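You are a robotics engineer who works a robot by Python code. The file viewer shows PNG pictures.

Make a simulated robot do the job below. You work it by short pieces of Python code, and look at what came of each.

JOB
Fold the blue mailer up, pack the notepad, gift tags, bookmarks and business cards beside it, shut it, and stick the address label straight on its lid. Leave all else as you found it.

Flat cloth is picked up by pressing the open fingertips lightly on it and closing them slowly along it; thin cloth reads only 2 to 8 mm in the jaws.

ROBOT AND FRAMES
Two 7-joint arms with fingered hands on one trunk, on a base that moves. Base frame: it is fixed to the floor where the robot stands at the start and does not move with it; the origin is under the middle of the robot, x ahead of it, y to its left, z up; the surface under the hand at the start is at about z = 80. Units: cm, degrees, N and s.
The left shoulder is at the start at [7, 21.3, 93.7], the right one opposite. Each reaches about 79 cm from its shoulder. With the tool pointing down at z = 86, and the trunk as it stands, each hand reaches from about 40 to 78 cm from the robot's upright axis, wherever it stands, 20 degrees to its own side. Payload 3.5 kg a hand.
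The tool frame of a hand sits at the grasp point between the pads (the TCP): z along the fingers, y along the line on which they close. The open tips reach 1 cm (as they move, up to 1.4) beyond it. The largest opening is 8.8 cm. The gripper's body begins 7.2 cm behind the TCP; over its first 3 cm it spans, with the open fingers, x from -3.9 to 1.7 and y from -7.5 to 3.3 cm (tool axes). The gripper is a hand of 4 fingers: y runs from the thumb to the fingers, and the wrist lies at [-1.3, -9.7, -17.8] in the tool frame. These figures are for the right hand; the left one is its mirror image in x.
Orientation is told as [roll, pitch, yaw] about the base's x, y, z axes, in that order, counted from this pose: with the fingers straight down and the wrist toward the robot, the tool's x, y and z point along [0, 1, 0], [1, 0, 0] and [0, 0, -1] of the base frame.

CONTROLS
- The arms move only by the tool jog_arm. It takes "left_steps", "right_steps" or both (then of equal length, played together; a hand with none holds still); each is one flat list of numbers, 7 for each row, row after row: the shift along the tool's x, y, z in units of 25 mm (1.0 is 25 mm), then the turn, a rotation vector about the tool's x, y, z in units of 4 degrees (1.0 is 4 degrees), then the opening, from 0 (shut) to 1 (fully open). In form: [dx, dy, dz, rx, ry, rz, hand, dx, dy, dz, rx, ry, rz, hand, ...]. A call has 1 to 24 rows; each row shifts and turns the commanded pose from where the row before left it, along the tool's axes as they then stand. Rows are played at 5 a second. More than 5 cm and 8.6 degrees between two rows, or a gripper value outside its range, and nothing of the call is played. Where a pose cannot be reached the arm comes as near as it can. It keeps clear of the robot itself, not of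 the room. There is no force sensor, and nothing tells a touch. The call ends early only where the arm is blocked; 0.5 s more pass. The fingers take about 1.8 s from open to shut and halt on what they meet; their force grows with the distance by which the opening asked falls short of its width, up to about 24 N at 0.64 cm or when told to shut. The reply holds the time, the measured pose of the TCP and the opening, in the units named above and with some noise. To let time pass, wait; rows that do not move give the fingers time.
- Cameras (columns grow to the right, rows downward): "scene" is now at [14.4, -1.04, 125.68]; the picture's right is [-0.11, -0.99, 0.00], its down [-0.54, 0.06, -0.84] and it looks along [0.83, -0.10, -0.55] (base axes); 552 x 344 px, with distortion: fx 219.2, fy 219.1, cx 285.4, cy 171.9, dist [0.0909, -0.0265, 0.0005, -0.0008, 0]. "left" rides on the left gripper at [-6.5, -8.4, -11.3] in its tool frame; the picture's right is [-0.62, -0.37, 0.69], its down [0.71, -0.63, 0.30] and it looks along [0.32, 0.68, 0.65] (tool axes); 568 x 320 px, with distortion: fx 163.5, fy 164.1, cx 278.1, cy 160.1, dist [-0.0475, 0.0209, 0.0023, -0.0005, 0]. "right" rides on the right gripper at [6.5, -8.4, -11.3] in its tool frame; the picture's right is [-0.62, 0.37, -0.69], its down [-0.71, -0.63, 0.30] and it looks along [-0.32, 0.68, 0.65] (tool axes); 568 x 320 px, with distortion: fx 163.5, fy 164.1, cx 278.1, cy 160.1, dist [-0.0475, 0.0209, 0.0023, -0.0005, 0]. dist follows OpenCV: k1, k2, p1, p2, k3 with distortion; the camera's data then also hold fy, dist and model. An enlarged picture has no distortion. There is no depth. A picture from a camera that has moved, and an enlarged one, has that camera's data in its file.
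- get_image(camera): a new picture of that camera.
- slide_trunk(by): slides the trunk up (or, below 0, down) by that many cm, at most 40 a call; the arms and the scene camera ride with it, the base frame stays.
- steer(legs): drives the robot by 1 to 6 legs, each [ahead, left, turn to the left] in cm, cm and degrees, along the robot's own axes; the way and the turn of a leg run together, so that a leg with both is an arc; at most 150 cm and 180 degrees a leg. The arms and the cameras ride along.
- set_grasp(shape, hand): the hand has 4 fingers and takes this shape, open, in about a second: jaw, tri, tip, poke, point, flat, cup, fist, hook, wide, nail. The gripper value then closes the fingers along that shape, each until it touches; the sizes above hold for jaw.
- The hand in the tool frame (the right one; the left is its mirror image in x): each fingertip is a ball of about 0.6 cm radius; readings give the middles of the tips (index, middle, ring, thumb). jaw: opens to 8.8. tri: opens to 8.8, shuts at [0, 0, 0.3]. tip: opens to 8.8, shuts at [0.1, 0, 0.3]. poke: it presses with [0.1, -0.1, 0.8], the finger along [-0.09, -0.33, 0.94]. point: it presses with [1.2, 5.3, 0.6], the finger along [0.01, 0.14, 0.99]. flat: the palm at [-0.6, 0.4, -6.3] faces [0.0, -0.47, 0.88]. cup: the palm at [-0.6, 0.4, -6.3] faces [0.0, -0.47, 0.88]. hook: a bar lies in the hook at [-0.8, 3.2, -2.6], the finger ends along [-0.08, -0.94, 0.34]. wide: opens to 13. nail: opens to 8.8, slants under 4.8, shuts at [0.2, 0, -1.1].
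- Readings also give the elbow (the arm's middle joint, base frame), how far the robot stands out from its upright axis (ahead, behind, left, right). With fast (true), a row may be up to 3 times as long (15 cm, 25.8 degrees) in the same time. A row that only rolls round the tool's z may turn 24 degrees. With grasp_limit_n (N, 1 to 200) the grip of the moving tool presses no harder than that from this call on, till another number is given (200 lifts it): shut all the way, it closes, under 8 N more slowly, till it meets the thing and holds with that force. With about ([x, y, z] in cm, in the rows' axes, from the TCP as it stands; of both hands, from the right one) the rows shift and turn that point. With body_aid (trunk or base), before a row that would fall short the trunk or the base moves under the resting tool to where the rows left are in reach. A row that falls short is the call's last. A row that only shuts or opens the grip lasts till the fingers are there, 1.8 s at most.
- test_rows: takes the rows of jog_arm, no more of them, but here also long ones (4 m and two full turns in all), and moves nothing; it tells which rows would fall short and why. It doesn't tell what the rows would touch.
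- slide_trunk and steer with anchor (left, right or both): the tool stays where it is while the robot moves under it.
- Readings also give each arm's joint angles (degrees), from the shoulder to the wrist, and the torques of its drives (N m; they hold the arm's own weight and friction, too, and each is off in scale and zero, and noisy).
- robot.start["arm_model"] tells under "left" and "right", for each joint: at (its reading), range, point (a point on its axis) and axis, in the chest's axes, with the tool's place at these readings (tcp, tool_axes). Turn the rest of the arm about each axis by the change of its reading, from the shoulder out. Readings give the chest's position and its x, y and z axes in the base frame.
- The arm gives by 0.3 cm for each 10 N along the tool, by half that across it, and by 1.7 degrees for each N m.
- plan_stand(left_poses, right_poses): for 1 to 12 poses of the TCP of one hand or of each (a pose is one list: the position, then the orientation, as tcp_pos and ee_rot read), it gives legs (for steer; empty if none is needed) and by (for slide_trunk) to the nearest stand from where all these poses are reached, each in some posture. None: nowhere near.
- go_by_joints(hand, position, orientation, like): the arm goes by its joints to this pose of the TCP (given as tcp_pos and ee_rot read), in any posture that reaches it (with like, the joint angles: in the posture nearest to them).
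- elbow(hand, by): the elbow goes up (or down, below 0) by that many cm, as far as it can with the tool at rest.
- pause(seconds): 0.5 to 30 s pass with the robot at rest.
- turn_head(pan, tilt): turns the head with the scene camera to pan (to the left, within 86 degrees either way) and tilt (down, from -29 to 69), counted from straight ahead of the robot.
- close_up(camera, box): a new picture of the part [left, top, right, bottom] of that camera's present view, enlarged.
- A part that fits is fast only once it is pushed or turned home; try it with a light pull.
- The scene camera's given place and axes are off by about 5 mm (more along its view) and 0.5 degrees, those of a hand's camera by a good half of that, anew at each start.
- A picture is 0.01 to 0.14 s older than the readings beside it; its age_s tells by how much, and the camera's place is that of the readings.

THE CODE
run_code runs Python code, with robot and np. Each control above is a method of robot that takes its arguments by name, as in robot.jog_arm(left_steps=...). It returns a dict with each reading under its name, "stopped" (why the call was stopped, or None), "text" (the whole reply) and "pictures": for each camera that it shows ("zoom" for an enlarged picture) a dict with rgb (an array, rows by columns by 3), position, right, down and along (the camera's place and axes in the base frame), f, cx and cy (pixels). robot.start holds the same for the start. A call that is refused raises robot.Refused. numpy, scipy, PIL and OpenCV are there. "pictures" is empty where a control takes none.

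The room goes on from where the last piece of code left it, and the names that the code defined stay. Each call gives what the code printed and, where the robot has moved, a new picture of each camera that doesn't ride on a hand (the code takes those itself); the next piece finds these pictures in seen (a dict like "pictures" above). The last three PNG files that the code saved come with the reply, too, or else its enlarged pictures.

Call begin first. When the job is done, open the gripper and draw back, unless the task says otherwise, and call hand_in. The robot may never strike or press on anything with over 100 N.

Request:
begin()

```text
The code runs in /workdir/runs/start0.
time_s: 0.0
left_tcp_pos: [42.71, 18.42, 96.33]
left_ee_rot: [0.1, 0.0, 0.0]
left_grip_width: 8.77
left_shape: jaw
left_fingertips: [[-0.49, 4.91, 0.14], [0.91, 4.97, 0.28], [2.31, 5.05, 0.0], [-0.06, -5.0, 0.12]]
left_joint angles: [169.8, 36.5, 50.1, 120.6, 63.0, -22.7, -12.3]
left_joint torques: [6.64, -2.79, 3.64, -4.97, -0.17, 0.42, 0.03]
left_elbow: [13.25, 37.12, 117.83]
right_tcp_pos: [44.5, -18.1, 98.19]
right_ee_rot: [0.0, 0.0, 0.1]
right_grip_width: 8.75
right_shape: jaw
right_fingertips: [[0.5, 4.92, 0.22], [-0.87, 4.98, 0.33], [-2.3, 5.0, -0.01], [-0.04, -4.98, 0.09]]
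right_joint angles: [169.8, 32.4, 47.6, 113.9, 60.9, -25.5, -15.2]
right_joint torques: [7.85, -3.67, 3.74, -6.08, -0.16, 0.27, 0.06]
right_elbow: [13.77, -35.25, 119.16]
trunk travel left (down, up): [-50.0, 34.0]
robot x, y, heading: [-0.12, -0.02, 0.3]
stands out: [51.0, 26.5, 44.5, 42.7]
chest position: [0.14, -0.06, 93.71]
chest axes: [[1.0, 0.0, -0.002], [0.0, 1.0, -0.0001], [0.002, 0.0001, 1.0]]
head pan, tilt: [-6.5, 33.0]
at 0 s; pictures: scene
```

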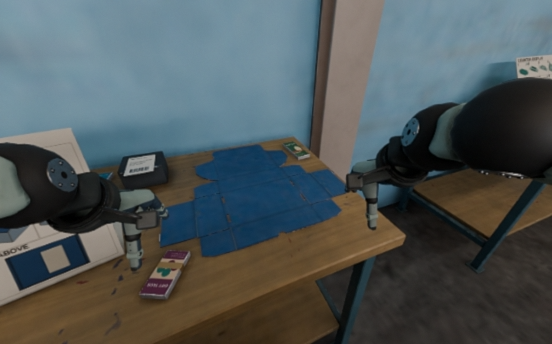

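```python
import numpy as np, json
from PIL import Image
print(robot.start.keys())
print(robot.start['text'] if 'text' in robot.start else '')
print(json.dumps(robot.start['arm_model'],default=str)[:3000])
r=robot.close_up(camera='scene',box=[140,120,360,280])
print(r['text'])
r=robot.close_up(camera='scene',box=[0,110,200,320])
```

```text
dict_keys(['stopped', 'text', 'time_s', 'left_tcp_pos', 'left_ee_rot', 'left_grip_width', 'left_shape', 'left_fingertips', 'left_joint angles', 'left_joint torques', 'left_elbow', 'right_tcp_pos', 'right_ee_rot', 'right_grip_width', 'right_shape', 'right_fingertips', 'right_joint angles', 'right_joint torques', 'right_elbow', 'trunk travel left (down, up)', 'robot x, y, heading', 'stands out', 'chest position', 'chest axes', 'head pan, tilt', 'pictures', 'arm_model'])
time_s: 0.0
left_tcp_pos: [42.71, 18.42, 96.33]
left_ee_rot: [0.1, 0.0, 0.0]
left_grip_width: 8.77
left_shape: jaw
left_fingertips: [[-0.49, 4.91, 0.14], [0.91, 4.97, 0.28], [2.31, 5.05, 0.0], [-0.06, -5.0, 0.12]]
left_joint angles: [169.8, 36.5, 50.1, 120.6, 63.0, -22.7, -12.3]
left_joint torques: [6.64, -2.79, 3.64, -4.97, -0.17, 0.42, 0.03]
left_elbow: [13.25, 37.12, 117.83]
right_tcp_pos: [44.5, -18.1, 98.19]
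right_ee_rot: [0.0, 0.0, 0.1]
right_grip_width: 8.75
right_shape: jaw
right_fingertips: [[0.5, 4.92, 0.22], [-0.87, 4.98, 0.33], [-2.3, 5.0, -0.01], [-0.04, -4.98, 0.09]]
right_joint angles: [169.8, 32.4, 47.6, 113.9, 60.9, -25.5, -15.2]
right_joint torques: [7.85, -3.67, 3.74, -6.08, -0.16, 0.27, 0.06]
right_elbow: [13.77, -35.25, 119.16]
trunk travel left (down, up): [-50.0, 34.0]
robot x, y, heading: [-0.12, -0.02, 0.3]
stands out: [51.0, 26.5, 44.5, 42.7]
chest position: [0.14, -0.06, 93.71]
chest axes: [[1.0, 0.0, -0.002], [0.0, 1.0, -0.0001], [0.002, 0.0001, 1.0]]
head pan, tilt: [-6.5, 33.0]
{"left": {"at": [169.77, 36.45, 50.09, 120.63, 63.04, -22.71, -12.34], "range": [[-66.0, 170.0], [-23.0, 147.0], [-147.0, 147.0], [2.0, 144.0], [-84.0, 84.0], [-115.0, 115.0], [-172.0, 172.0]], "point": [[6.81, 14.53, 0.03], [6.81, 21.28, 0.03], [8.06, 26.54, 7.04], [13.04, 37.03, 24.37], [26.41, 19.13, 24.3], [32.62, 19.72, 20.64], [35.95, 19.72, 16.26]], "axis": [[0.0, -1.0, -0.0001], [-0.9845, 0.0, 0.1756], [-0.1412, -0.5941, -0.7919], [0.6882, 0.5161, -0.5099], [0.4841, 0.1968, 0.8526], [0.1696, -0.977, 0.1292], [-0.6049, 0.0003, 0.7963]], "slides": [false, false, false, false, false, false, false], "tcp": [42.37, 18.46, 2.89], "tool_axes": [[0.0006, 1.0, 0.0001], [1.0, -0.0006, 0.0038], [0.0038, 0.0001, -1.0]]}, "right": {"at": [169.77, 32.42, 47.62, 113.92, 60.86, -25.54, -15.22], "range": [[-66.0, 170.0], [-23.0, 147.0], [-147.0, 147.0], [2.0, 144.0], [-84.0, 84.0], [-115.0, 115.0], [-172.0, 172.0]], "point": [[6.81, -14.55, 0.03], [6.81, -21.29, 0.03], [8.12, -26.04, 7.39], [13.3, -35.31, 25.34], [28.07, -18.55, 25.89], [34.41, -19.37, 22.51], [37.74, -19.37, 18.13]], "axis": [[0.0, -1.0, -0.0001], [0.9845, 0.0, -0.1756], [0.1482, -0.5362, 0.831], [-0.6638, 0.5689, 0.4855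], [-0.4327, 0.2373, -0.8698], [-0.2096, -0.9648, -0.1589], [0.6046, -0.0001, -0.7965]], "slides": [false, false, false, false, false, false, false], "tcp": [44.16, -18.11, 4.76], "tool_axes": [[0.0005, 1.0, 0.0002], [1.0, -0.0005, 0.0035], [0.0035, 0.0002, -1.0]]}}
2.20 times; it has an f, cx and cy of its own
at 0 s; pictures: 002_zoom.png, 003_zoom.png
```

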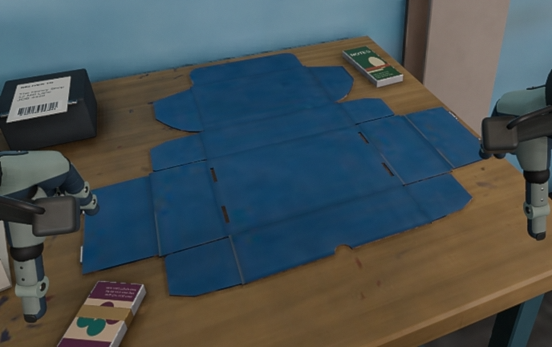

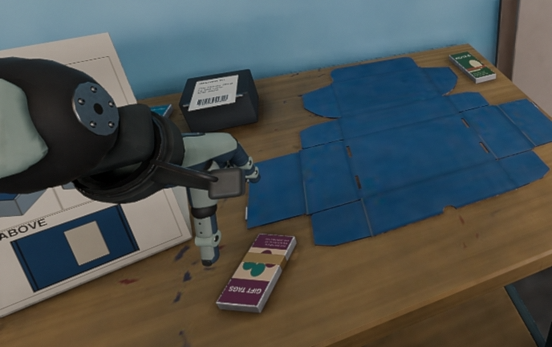

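```python
def save(img,name,scale=1):
    im=Image.fromarray(np.asarray(img).astype(np.uint8))
    if scale!=1: im=im.resize((int(im.width*scale),int(im.height*scale)),Image.LANCZOS)
    im.save(name)
for c in ['left','right']:
    r=robot.get_image(camera=c)
    p=r['pictures'][c]
    print({k:v for k,v in p.items() if k!='rgb'})
    save(p['rgb'],c+'.png',2)
print({k:v for k,v in robot.start['pictures']['scene'].items() if k!='rgb'})
```

```text
{'position': array([ 34.39,  11.84, 107.9 ]), 'right': array([-0.3673, -0.6199, -0.6935]), 'down': array([-0.6297,  0.7144, -0.3051]), 'along': array([ 0.6845,  0.3246, -0.6527]), 'f': 163.5, 'cx': 278.1, 'cy': 160.1, 'fy': 164.1, 'dist': array([-0.0475,  0.0209,  0.0023, -0.0005,  0.    ]), 'model': 'radial', 'age_s': 0.114}
{'position': array([ 36.21, -11.56, 109.63]), 'right': array([ 0.3681, -0.6198,  0.693 ]), 'down': array([-0.6311, -0.714 , -0.3033]), 'along': array([ 0.6827, -0.3258, -0.654 ]), 'f': 163.5, 'cx': 278.1, 'cy': 160.1, 'fy': 164.1, 'dist': array([-0.0475,  0.0209,  0.0023, -0.0005,  0.    ]), 'model': 'radial', 'age_s': 0.093}
{'position': array([ 14.4 ,  -1.04, 125.68]), 'right': array([-1.134e-01, -9.935e-01,  3.000e-04]), 'down': array([-0.5426,  0.0617, -0.8377]), 'along': array([ 0.8323, -0.0952, -0.5461]), 'f': 219.2, 'cx': 285.4, 'cy': 171.9, 'fy': 219.1, 'dist': array([ 0.0909, -0.0265,  0.0005, -0.0008,  0.    ]), 'model': 'radial', 'age_s': 0.094}
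at 0 s; pictures: left.png, right.png
```

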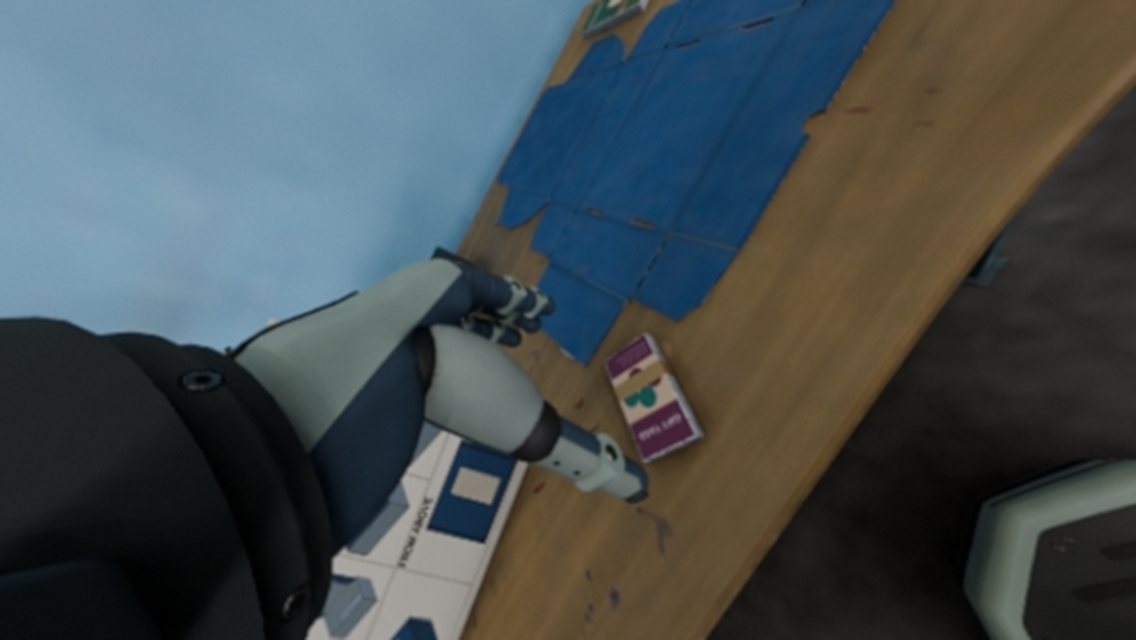

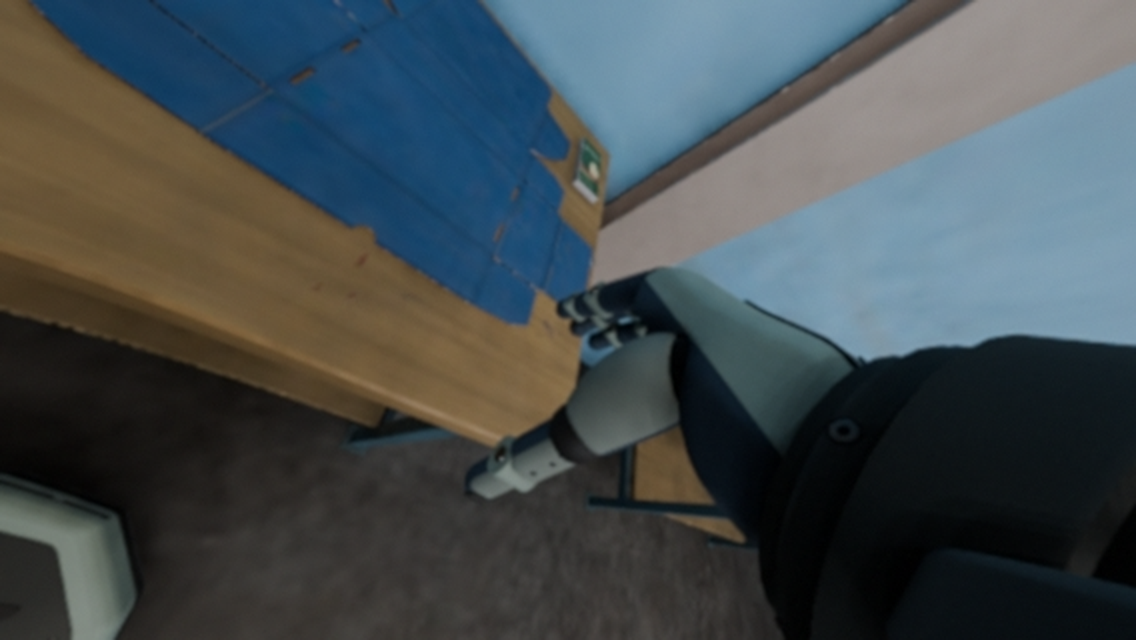

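```python
lib = r'''
import numpy as np, cv2, time
from PIL import Image, ImageDraw
from scipy.spatial.transform import Rotation as Rot, Slerp
R0=np.array([[0,1,0],[1,0,0],[0,0,-1.]]).T
def rpy2R(rpy): return Rot.from_euler('xyz',rpy,degrees=True).as_matrix()@R0
def R2rpy(R): return Rot.from_matrix(R@R0.T).as_euler('xyz',degrees=True)
def rotv(axis,deg):
    a=np.array(axis,float); return Rot.from_rotvec(a/np.linalg.norm(a)*np.radians(deg)).as_matrix()
def unit(v):
    v=np.array(v,float); return v/np.linalg.norm(v)
def save(img,name,scale=1):
    im=Image.fromarray(np.asarray(img).astype(np.uint8))
    if scale!=1: im=im.resize((int(im.width*scale),int(im.height*scale)),Image.LANCZOS)
    im.save(name)
def camK(p):
    return np.array([[p['f'],0,p['cx']],[0,p.get('fy',p['f']),p['cy']],[0,0,1.]]), np.array(p.get('dist',np.zeros(5)),float)
def camR(p): return np.array([p['right'],p['down'],p['along']],float)
def proj(p,P):
    P=np.atleast_2d(np.array(P,float)); K,d=camK(p)
    Q=(P-p['position'])@camR(p).T
    z=np.maximum(Q[:,2],1e-3)
    x=Q[:,0]/z;y=Q[:,1]/z;r2=x*x+y*y
    r2c=np.minimum(r2,5.0 if d[1]>0 else 2.6)
    k=1+d[0]*r2c+d[1]*r2c**2+d[4]*r2c**3
    xd=x*k+2*d[2]*x*y+d[3]*(r2+2*x*x); yd=y*k+d[2]*(r2+2*y*y)+2*d[3]*x*y
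    return np.c_[K[0,0]*xd+K[0,2],K[1,1]*yd+K[1,2]]
def ray(p,uv):
    K,d=camK(p); uv=np.array(uv,float).reshape(-1,1,2)
    n=cv2.undistortPointsIter(uv,K,d,None,None,(cv2.TERM_CRITERIA_COUNT|cv2.TERM_CRITERIA_EPS,50,1e-8)).reshape(-1,2)
    D=np.c_[n,np.ones(len(n))]@camR(p)
    return D/np.linalg.norm(D,axis=1,keepdims=True)
def onz(p,uv,z):
    D=ray(p,uv); t=(z-p['position'][2])/D[:,2]
    return p['position']+D*t[:,None]
def onplane(p,uv,P0,n):
    D=ray(p,uv); n=np.array(n,float); t=((np.array(P0)-p['position'])@n)/(D@n)
    return p['position']+D*t[:,None]
def tri(obs):
    A=np.zeros((3,3));b=np.zeros(3);L=[]
    for p,uv in obs:
        d=ray(p,uv)[0];M=np.eye(3)-np.outer(d,d);A+=M;b+=M@p['position'];L.append((M,p['position']))
    X=np.linalg.solve(A,b)
    return X,[round(float(np.linalg.norm(M@(X-c))),2) for M,c in L]
'''
open('lib.py','w').write(lib); exec(lib)
np.set_printoptions(precision=2,suppress=True,linewidth=160)
r=robot.slide_trunk(by=15); print(r['text'])
r=robot.turn_head(pan=40,tilt=40); print(r['pictures'].keys())
```

```text
time_s: 2.4
left_tcp_pos: [42.84, 18.46, 111.35]
left_ee_rot: [0.1, 0.1, 0.0]
left_grip_width: 8.77
left_shape: jaw
left_fingertips: [[-0.49, 4.91, 0.14], [0.91, 4.97, 0.28], [2.31, 5.05, 0.0], [-0.06, -5.0, 0.12]]
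left_joint angles: [169.7, 36.4, 50.3, 120.6, 63.2, -22.8, -12.3]
left_joint torques: [7.33, -3.39, 3.62, -5.3, -0.07, 0.33, -0.02]
left_elbow: [13.54, 36.74, 133.07]
right_tcp_pos: [44.6, -18.11, 113.14]
right_ee_rot: [0.0, 0.1, 0.1]
right_grip_width: 8.75
right_shape: jaw
right_fingertips: [[0.5, 4.92, 0.22], [-0.87, 4.98, 0.33], [-2.3, 5.0, -0.01], [-0.04, -4.98, 0.09]]
right_joint angles: [169.8, 32.5, 47.7, 113.9, 61.0, -25.7, -15.3]
right_joint torques: [8.39, -4.35, 3.93, -6.33, -0.09, 0.2, 0.0]
right_elbow: [13.26, -35.46, 133.96]
trunk travel left (down, up): [-65.0, 19.0]
robot x, y, heading: [-0.12, -0.02, 0.3]
stands out: [51.0, 26.5, 44.5, 42.7]
chest position: [0.28, -0.09, 108.64]
chest axes: [[1.0, 0.0, -0.0023], [0.0, 1.0, 0.0], [0.0023, 0.0, 1.0]]
head pan, tilt: [-6.5, 33.0]
dict_keys([])
at 4 s; pictures: scene
```

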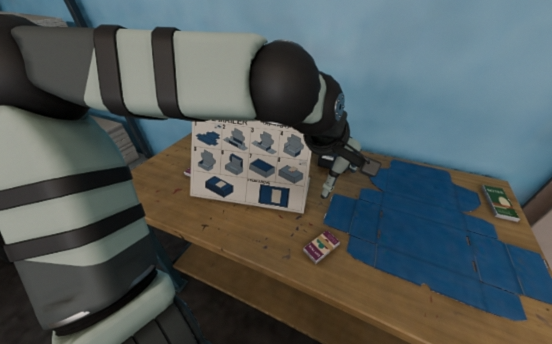

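```python
r=robot.close_up(camera='scene',box=[180,110,320,220]); save(r['pictures']['zoom']['rgb'],'a.png',2)
r=robot.close_up(camera='scene',box=[188,115,256,180]); save(r['pictures']['zoom']['rgb'],'b.png',2)
r=robot.close_up(camera='scene',box=[245,120,313,185]); save(r['pictures']['zoom']['rgb'],'c.png',2)
```

```text
at 4 s; pictures: a.png, b.png, c.png
```

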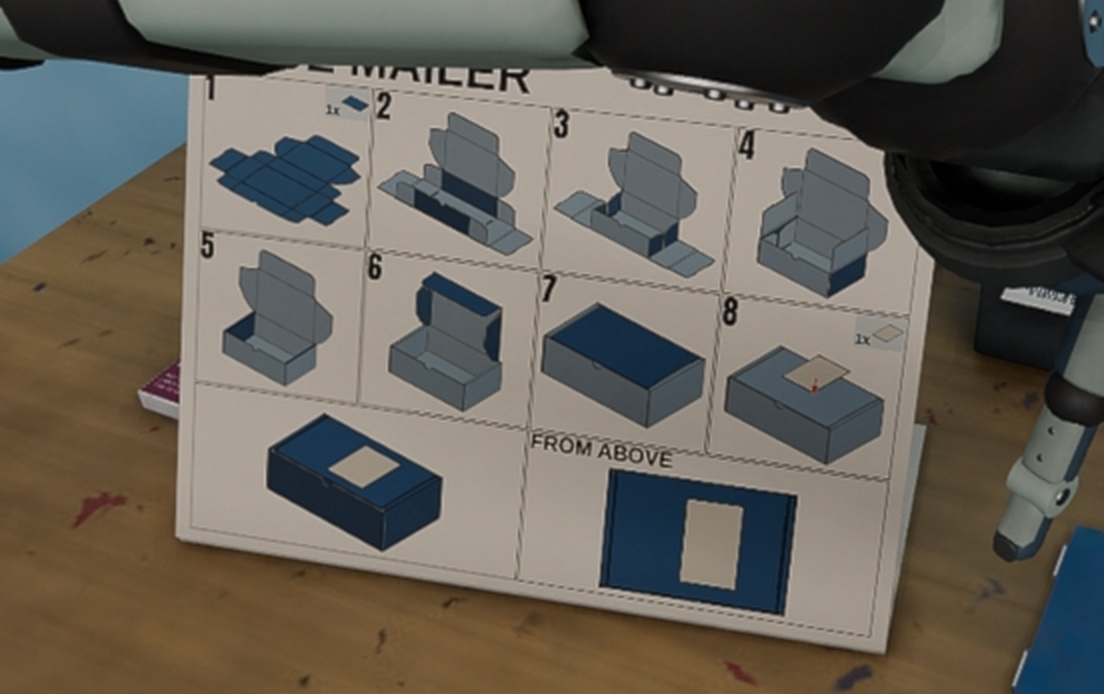

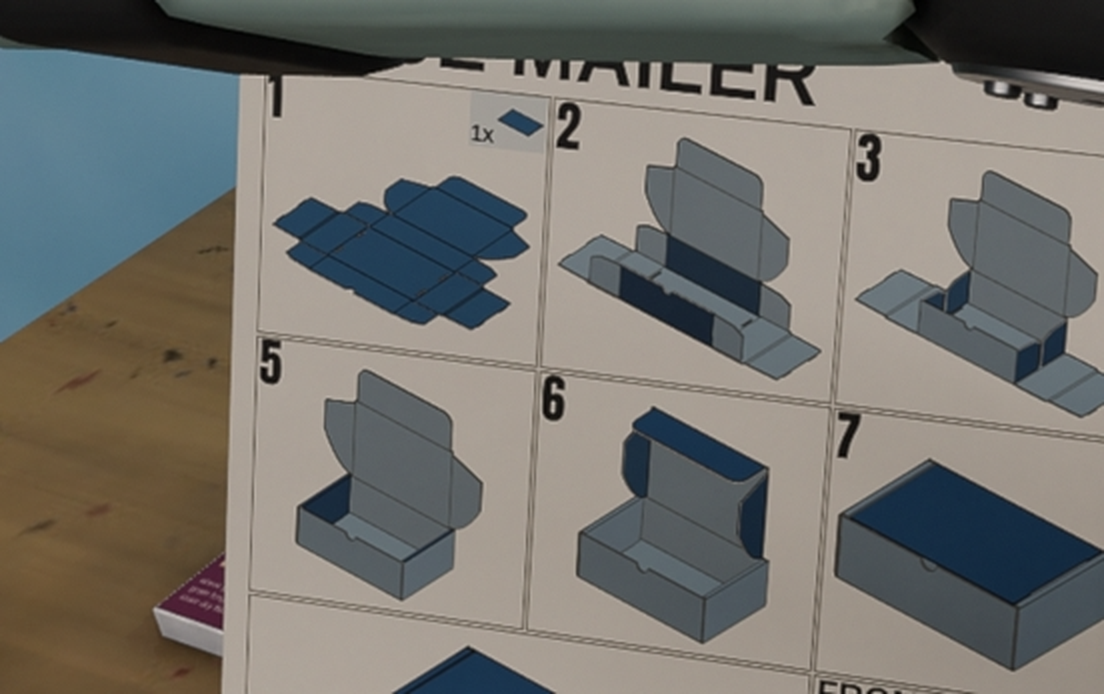

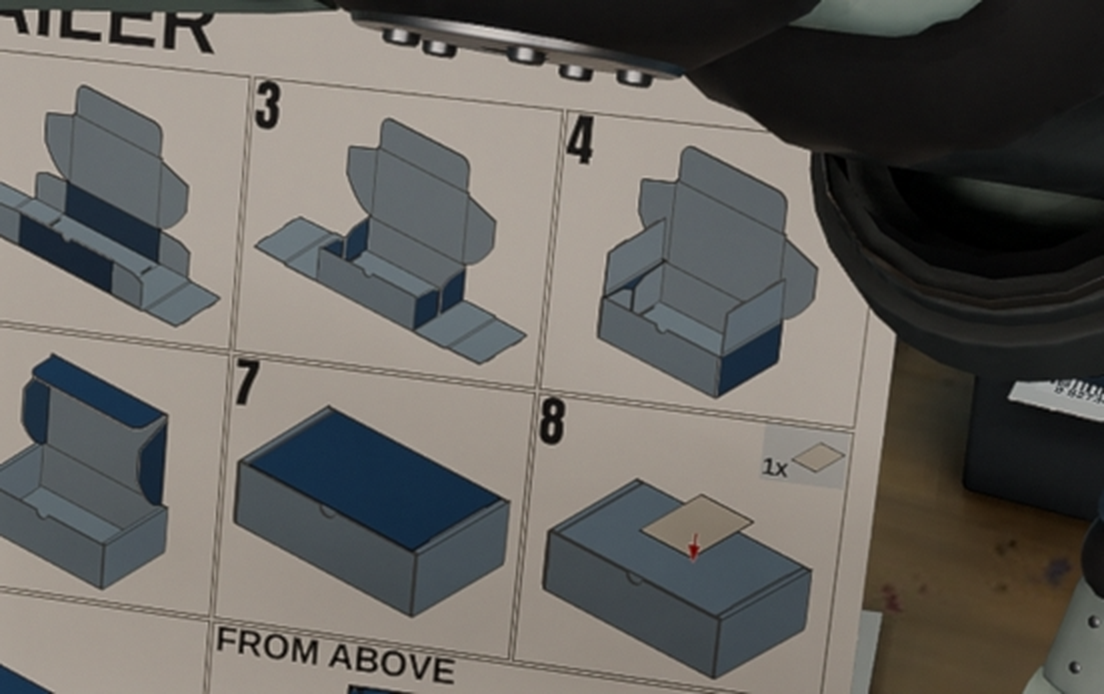

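```python
lib2 = r'''
LAST={}
def upd(r):
    for k,v in r.items():
        if k not in('pictures','text'): LAST[k]=v
    return r
def pose(h): return np.array(LAST[h+'_tcp_pos'],float), rpy2R(LAST[h+'_ee_rot'])
def st(h=None):
    for hh in ([h] if h else ['left','right']):
        print(hh,LAST[hh+'_tcp_pos'],LAST[hh+'_ee_rot'],'w',LAST[hh+'_grip_width'],'J',LAST[hh+'_joint angles'],'elb',LAST[hh+'_elbow'])
    print('t',LAST['time_s'],'base',LAST['robot x, y, heading'],'chest',LAST['chest position'],'stopped',LAST['stopped'])
def pic(c):
    return robot.get_image(camera=c)['pictures'][c]
def zoom(c,box):
    return robot.close_up(camera=c,box=[float(b) for b in box])['pictures']['zoom']
def ortho(p,z,xr,yr,res=0.1,name=None,grid=5,O=(0,0),yaw=0):
    # top view: up = +x, left = +y (in frame O,yaw)
    xs=np.arange(xr[1],xr[0],-res); ys=np.arange(yr[1],yr[0],-res)
    X,Y=np.meshgrid(xs,ys,indexing='ij')
    c,s=np.cos(np.radians(yaw)),np.sin(np.radians(yaw))
    P=np.c_[(O[0]+c*X-s*Y).ravel(),(O[1]+s*X+c*Y).ravel(),np.full(X.size,z)]
    uv=proj(p,P).astype(np.float32)
    im=cv2.remap(np.ascontiguousarray(p['rgb']).astype(np.uint8),uv[:,0].reshape(X.shape),uv[:,1].reshape(X.shape),cv2.INTER_CUBIC)
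    I=Image.fromarray(im); d=ImageDraw.Draw(I,'RGBA')
    if grid:
        for x in np.arange(np.ceil(xr[0]/grid)*grid,xr[1],grid):
            v=(xr[1]-x)/res; d.line([(0,v),(I.width,v)],fill=(255,255,0,60)); d.text((2,v-10),'%g'%x,fill=(255,255,0,255))
        for y in np.arange(np.ceil(yr[0]/grid)*grid,yr[1],grid):
            u=(yr[1]-y)/res; d.line([(u,0),(u,I.height)],fill=(255,255,0,60)); d.text((u+2,2),'%g'%y,fill=(255,255,0,255))
    if name: I.save(name)
    return I
'''
open('lib2.py','w').write(lib2); exec(lib2)
upd(robot.slide_trunk(by=15))
upd(robot.turn_head(pan=5,tilt=52))
st()
```

```text
left [42.77, 18.54, 126.41] [0.1, 0.1, 0.0] w 8.77 J [170.0, 36.4, 50.1, 120.2, 63.2, -23.2, -12.7] elb [13.05, 37.07, 147.75]
right [44.66, -18.04, 128.21] [0.0, 0.1, 0.1] w 8.75 J [169.9, 32.2, 47.6, 113.3, 61.0, -26.1, -15.6] elb [13.65, -35.13, 148.59]
t 7.7 base [-0.12, -0.02, 0.3] chest [0.29, 0.01, 123.27] stopped None
at 8 s; pictures: scene
```

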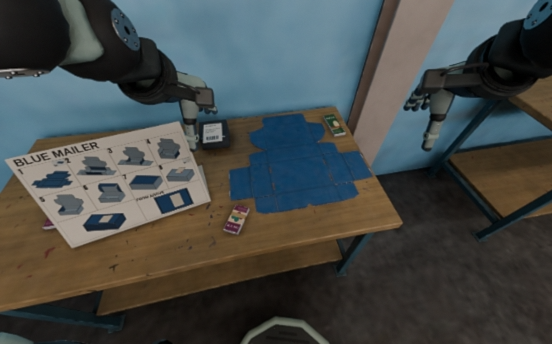

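```python
pA=zoom('scene',[190,95,390,245]); save(pA['rgb'],'a.png',2)
print({k:v for k,v in pA.items() if k!='rgb'})
ortho(pA,80,(35,105),(-45,45),0.08,'b.png')
pB=zoom('scene',[170,105,250,160]); save(pB['rgb'],'c.png',2)
```

```text
{'position': array([ 13.01,   0.7 , 152.57]), 'right': array([ 0.09, -1.  , -0.  ]), 'down': array([-0.79, -0.07, -0.62]), 'along': array([ 0.61,  0.05, -0.79]), 'f': 511.6, 'cx': 265.5, 'cy': 177.6, 'age_s': 0.093}
at 8 s; pictures: a.png, b.png, c.png
```

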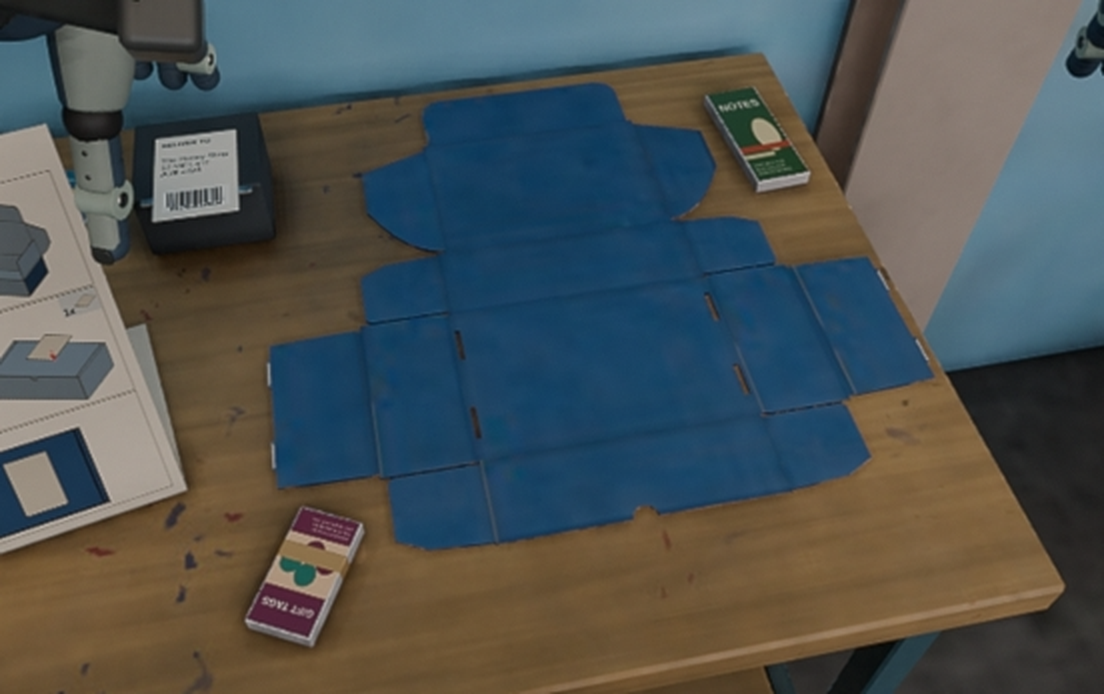

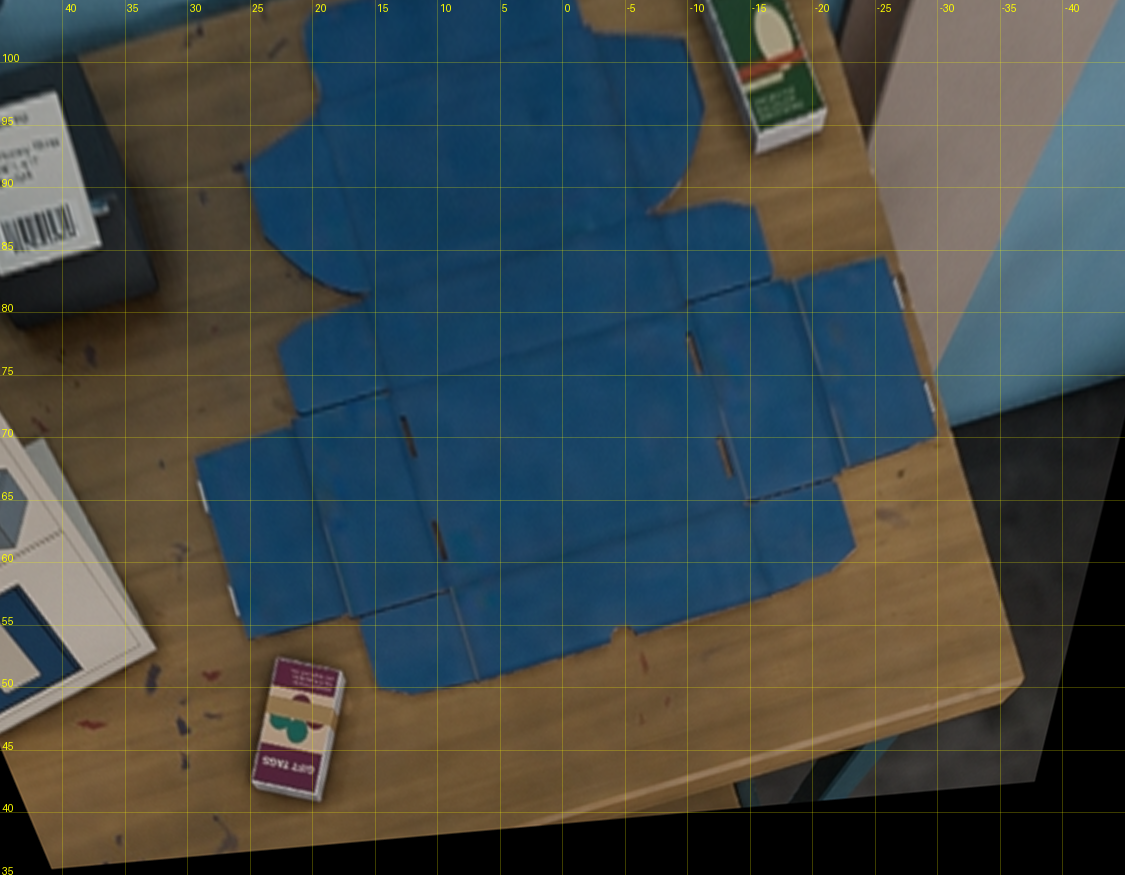

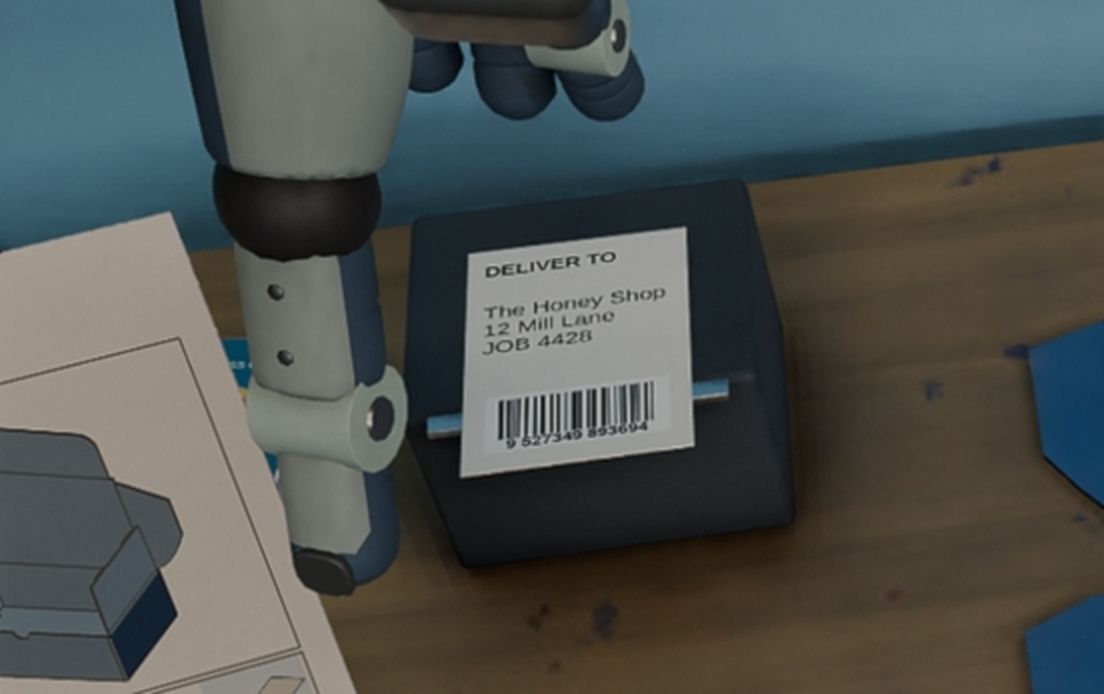

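```python
p=pic('left'); save(p['rgb'],'a.png',2)
p=zoom('scene',[0,110,220,255]); save(p['rgb'],'b.png',2)
p=zoom('scene',[135,175,210,225]); save(p['rgb'],'c.png',2)
```

```text
at 8 s; pictures: a.png, b.png, c.png
```

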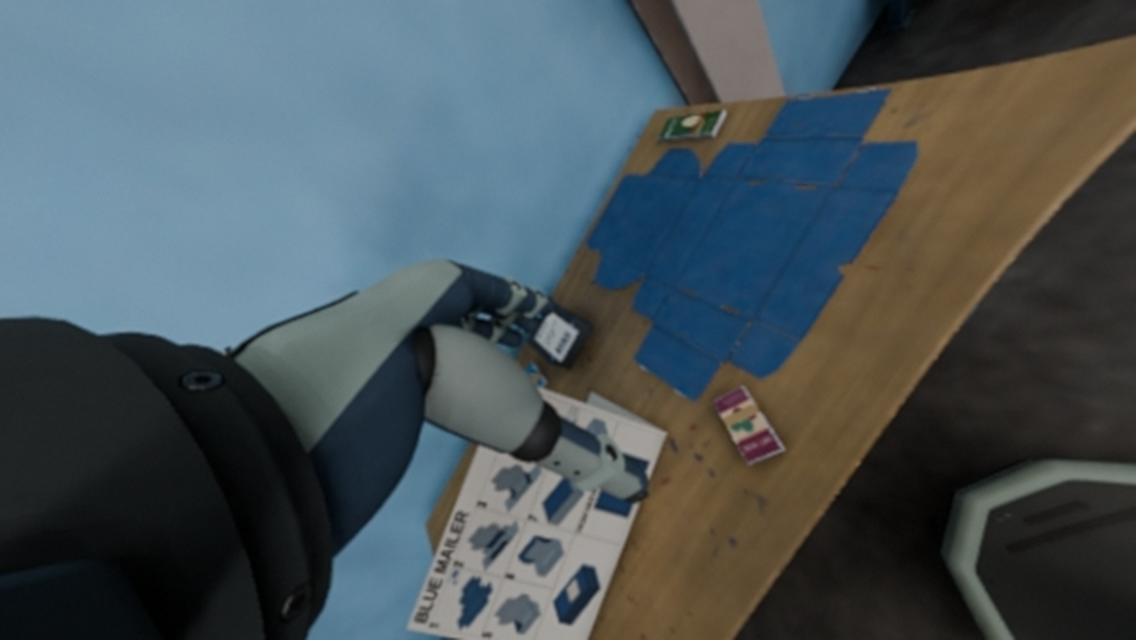

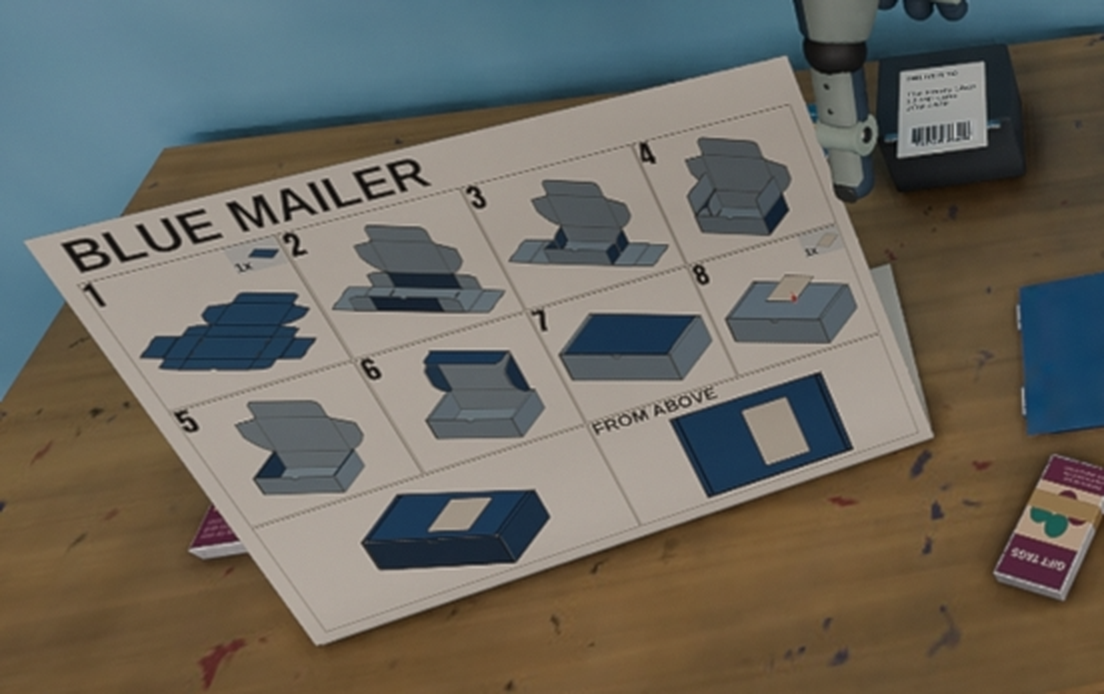

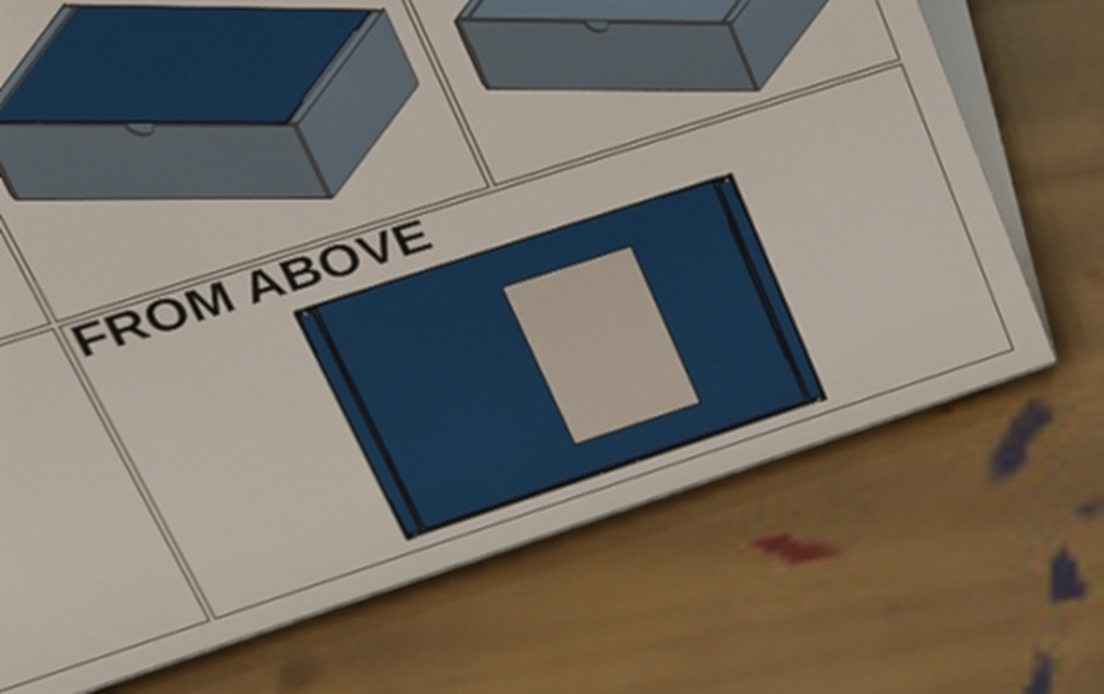

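```python
P0=seen['scene']
# board top corners by left cam + scene
pl=pic('left'); ps=pic('scene')
print(tri([(pl,(408/2,630/2)),(ps,(5,159))]))
upd(robot.steer(legs=[[0,0,16],[0,85,0]]))
upd(robot.turn_head(pan=-10,tilt=50)); st()
```

```text
(array([ 46.63,  76.33, 106.61]), [0.04, 0.04])
left [12.89, 110.7, 126.42] [0.0, 0.1, 15.8] w 8.77 J [170.0, 36.3, 50.1, 120.1, 63.2, -23.2, -12.7] elb [-20.56, 120.24, 147.86]
right [24.54, 76.1, 128.22] [0.0, 0.1, 15.8] w 8.75 J [170.0, 32.2, 47.7, 113.5, 61.0, -26.1, -15.5] elb [-0.7, 50.84, 148.8]
t 14.8 base [-23.2, 81.17, 16.0] chest [-23.16, 81.55, 123.31] stopped None
at 15 s; pictures: scene
```

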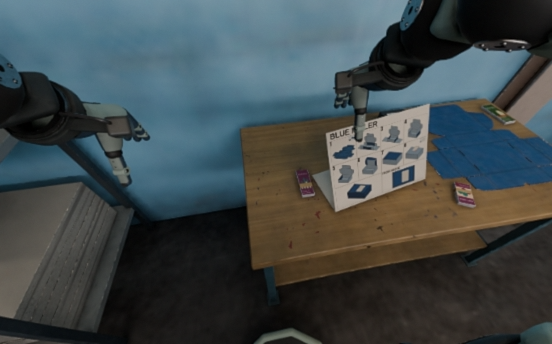

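```python
pBM=zoom('scene',[275,155,345,210]); save(pBM['rgb'],'a.png',2)
p=pic('right'); save(p['rgb'],'b.png',2)
pS2=zoom('scene',[230,90,470,280]); save(pS2['rgb'],'c.png',2)
```

```text
at 15 s; pictures: a.png, b.png, c.png
```

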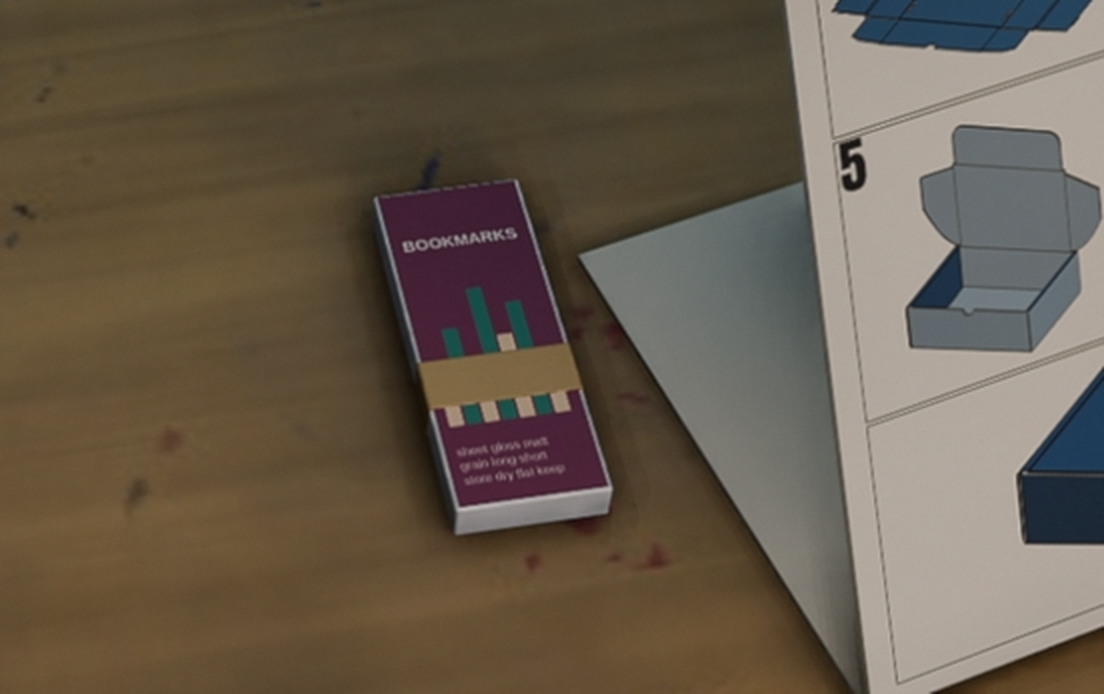

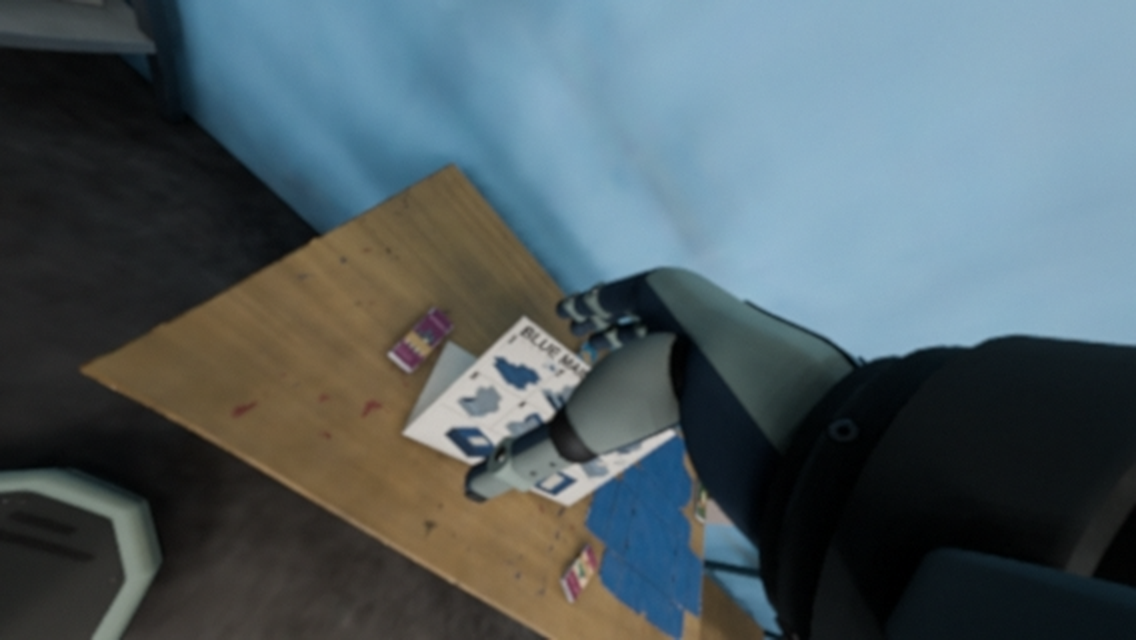

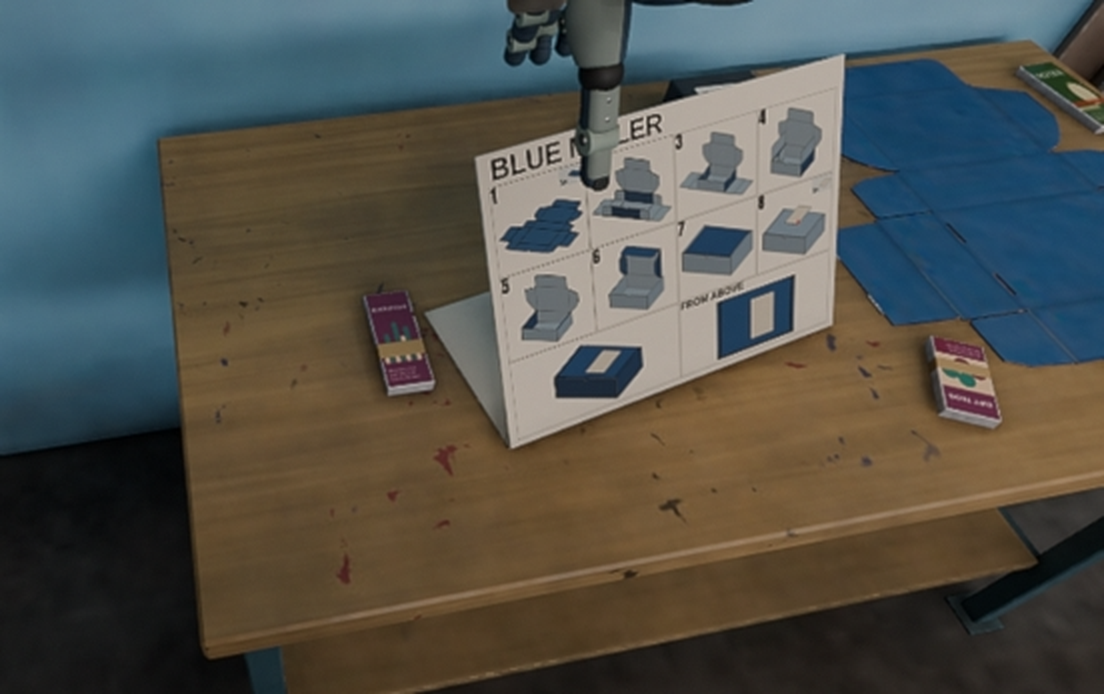

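```python
upd(robot.steer(legs=[[0,-103,0]]))
upd(robot.turn_head(pan=0,tilt=52)); st()
pC=zoom('scene',[150,90,400,260]); save(pC['rgb'],'a.png',2)
p=pic('left'); save(p['rgb'],'b.png',2)
```

```text
left [41.22, 11.52, 126.39] [0.2, 0.1, 16.3] w 8.77 J [170.0, 36.3, 50.1, 120.1, 63.2, -23.2, -12.7] elb [7.66, 21.1, 147.58]
right [53.26, -23.02, 128.2] [0.0, 0.1, 16.3] w 8.75 J [170.0, 32.2, 47.7, 113.5, 61.0, -26.1, -15.5] elb [28.09, -48.37, 148.98]
t 21.5 base [5.51, -18.12, 16.1] chest [5.61, -18.09, 123.42] stopped None
at 22 s; pictures: scene, a.png, b.png
```

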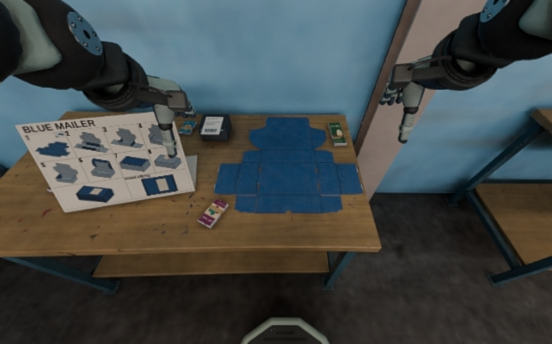

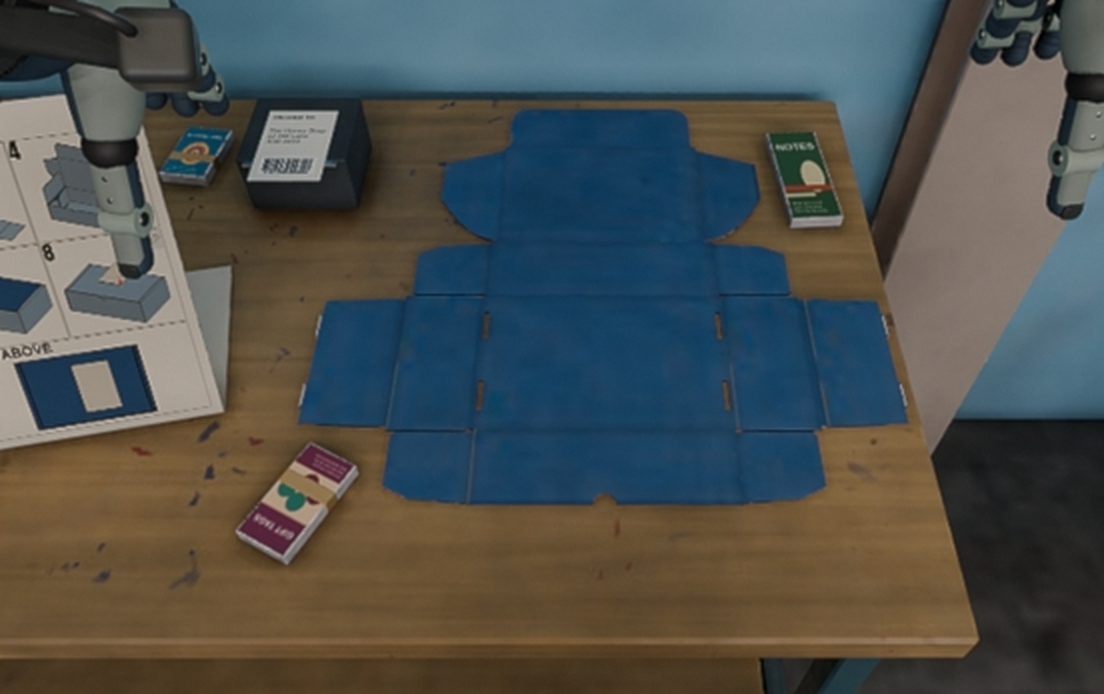

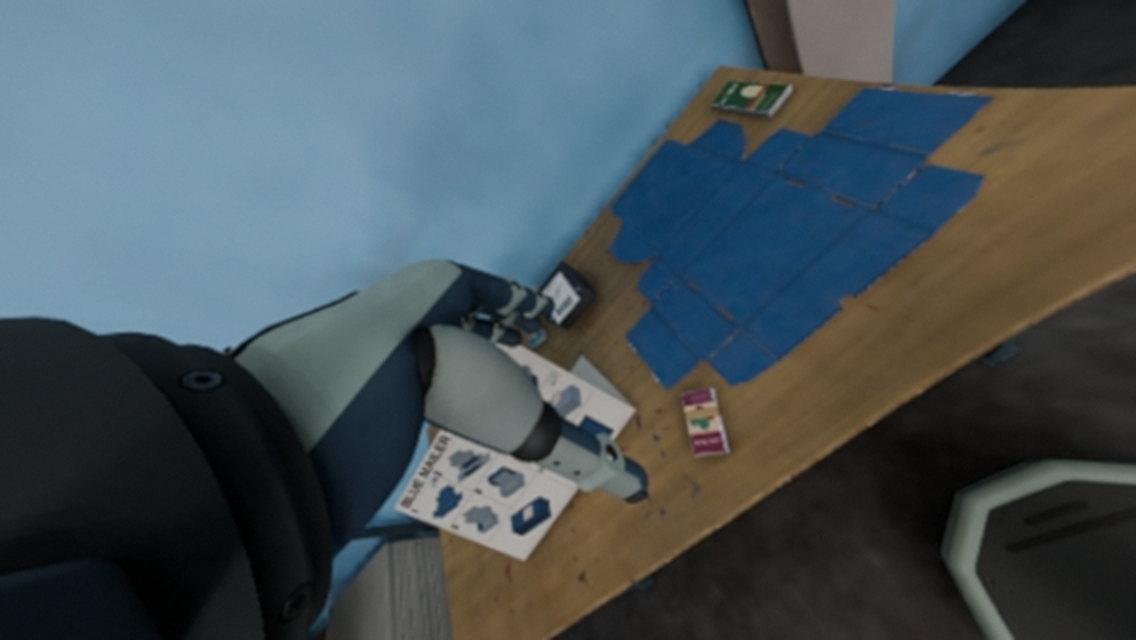

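```python
lib3=r'''
YAW=16.0; OW=np.array([5.5,-18.1,80.0]); RW=rotv([0,0,1],YAW)
def b2w(P): return (np.array(P,float)-OW)@RW
def w2b(P): return np.array(P,float)@RW.T+OW
def camw(p):
    q=dict(p); q['position']=b2w(p['position'])
    for k in('right','down','along'): q[k]=np.array(p[k])@RW
    return q
def pic(c): return camw(robot.get_image(camera=c)['pictures'][c])
def zoom(c,box): return camw(robot.close_up(camera=c,box=[float(b) for b in box])['pictures']['zoom'])
def pose(h): return b2w(LAST[h+'_tcp_pos']), RW.T@rpy2R(LAST[h+'_ee_rot'])
def basew():
    b=LAST['robot x, y, heading']; p=b2w([b[0],b[1],80]); return np.array([p[0],p[1],b[2]-YAW])
def st(h=None):
    for hh in ([h] if h else ['left','right']):
        p,R=pose(hh)
        print(hh,p.round(2),R2rpy(R).round(1),LAST[hh+'_shape'],'w',LAST[hh+'_grip_width'],'J',LAST[hh+'_joint angles'],'elb',b2w(LAST[hh+'_elbow']).round(0))
    print('t',LAST['time_s'],'base',basew().round(2),'chest',b2w(LAST['chest position']).round(1),'stopped',LAST['stopped'])
def zoomat(c,P,half,p0=None):
    # zoom on world point P with half width in px
    if p0 is None: p0=pic(c)
    u,v=proj(p0,P)[0]; H,Wd=p0['rgb'].shape[:2]; hv=half*H/Wd
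    u=np.clip(u,half,Wd-half); v=np.clip(v,hv,H-hv)
    return zoom(c,[u-half,v-hv,u+half,v+hv])
'''
open('lib3.py','w').write(lib3); exec(lib3)
pAw=camw(pA)
pD=zoom('scene',[205,110,375,220]); save(pD['rgb'],'a.png',2)
ortho(pD,0,(45,108),(-35,35),0.06,'b.png')
ortho(pAw,0,(45,108),(-35,35),0.06,'c.png')
```

```text
at 22 s; pictures: a.png, b.png, c.png
```

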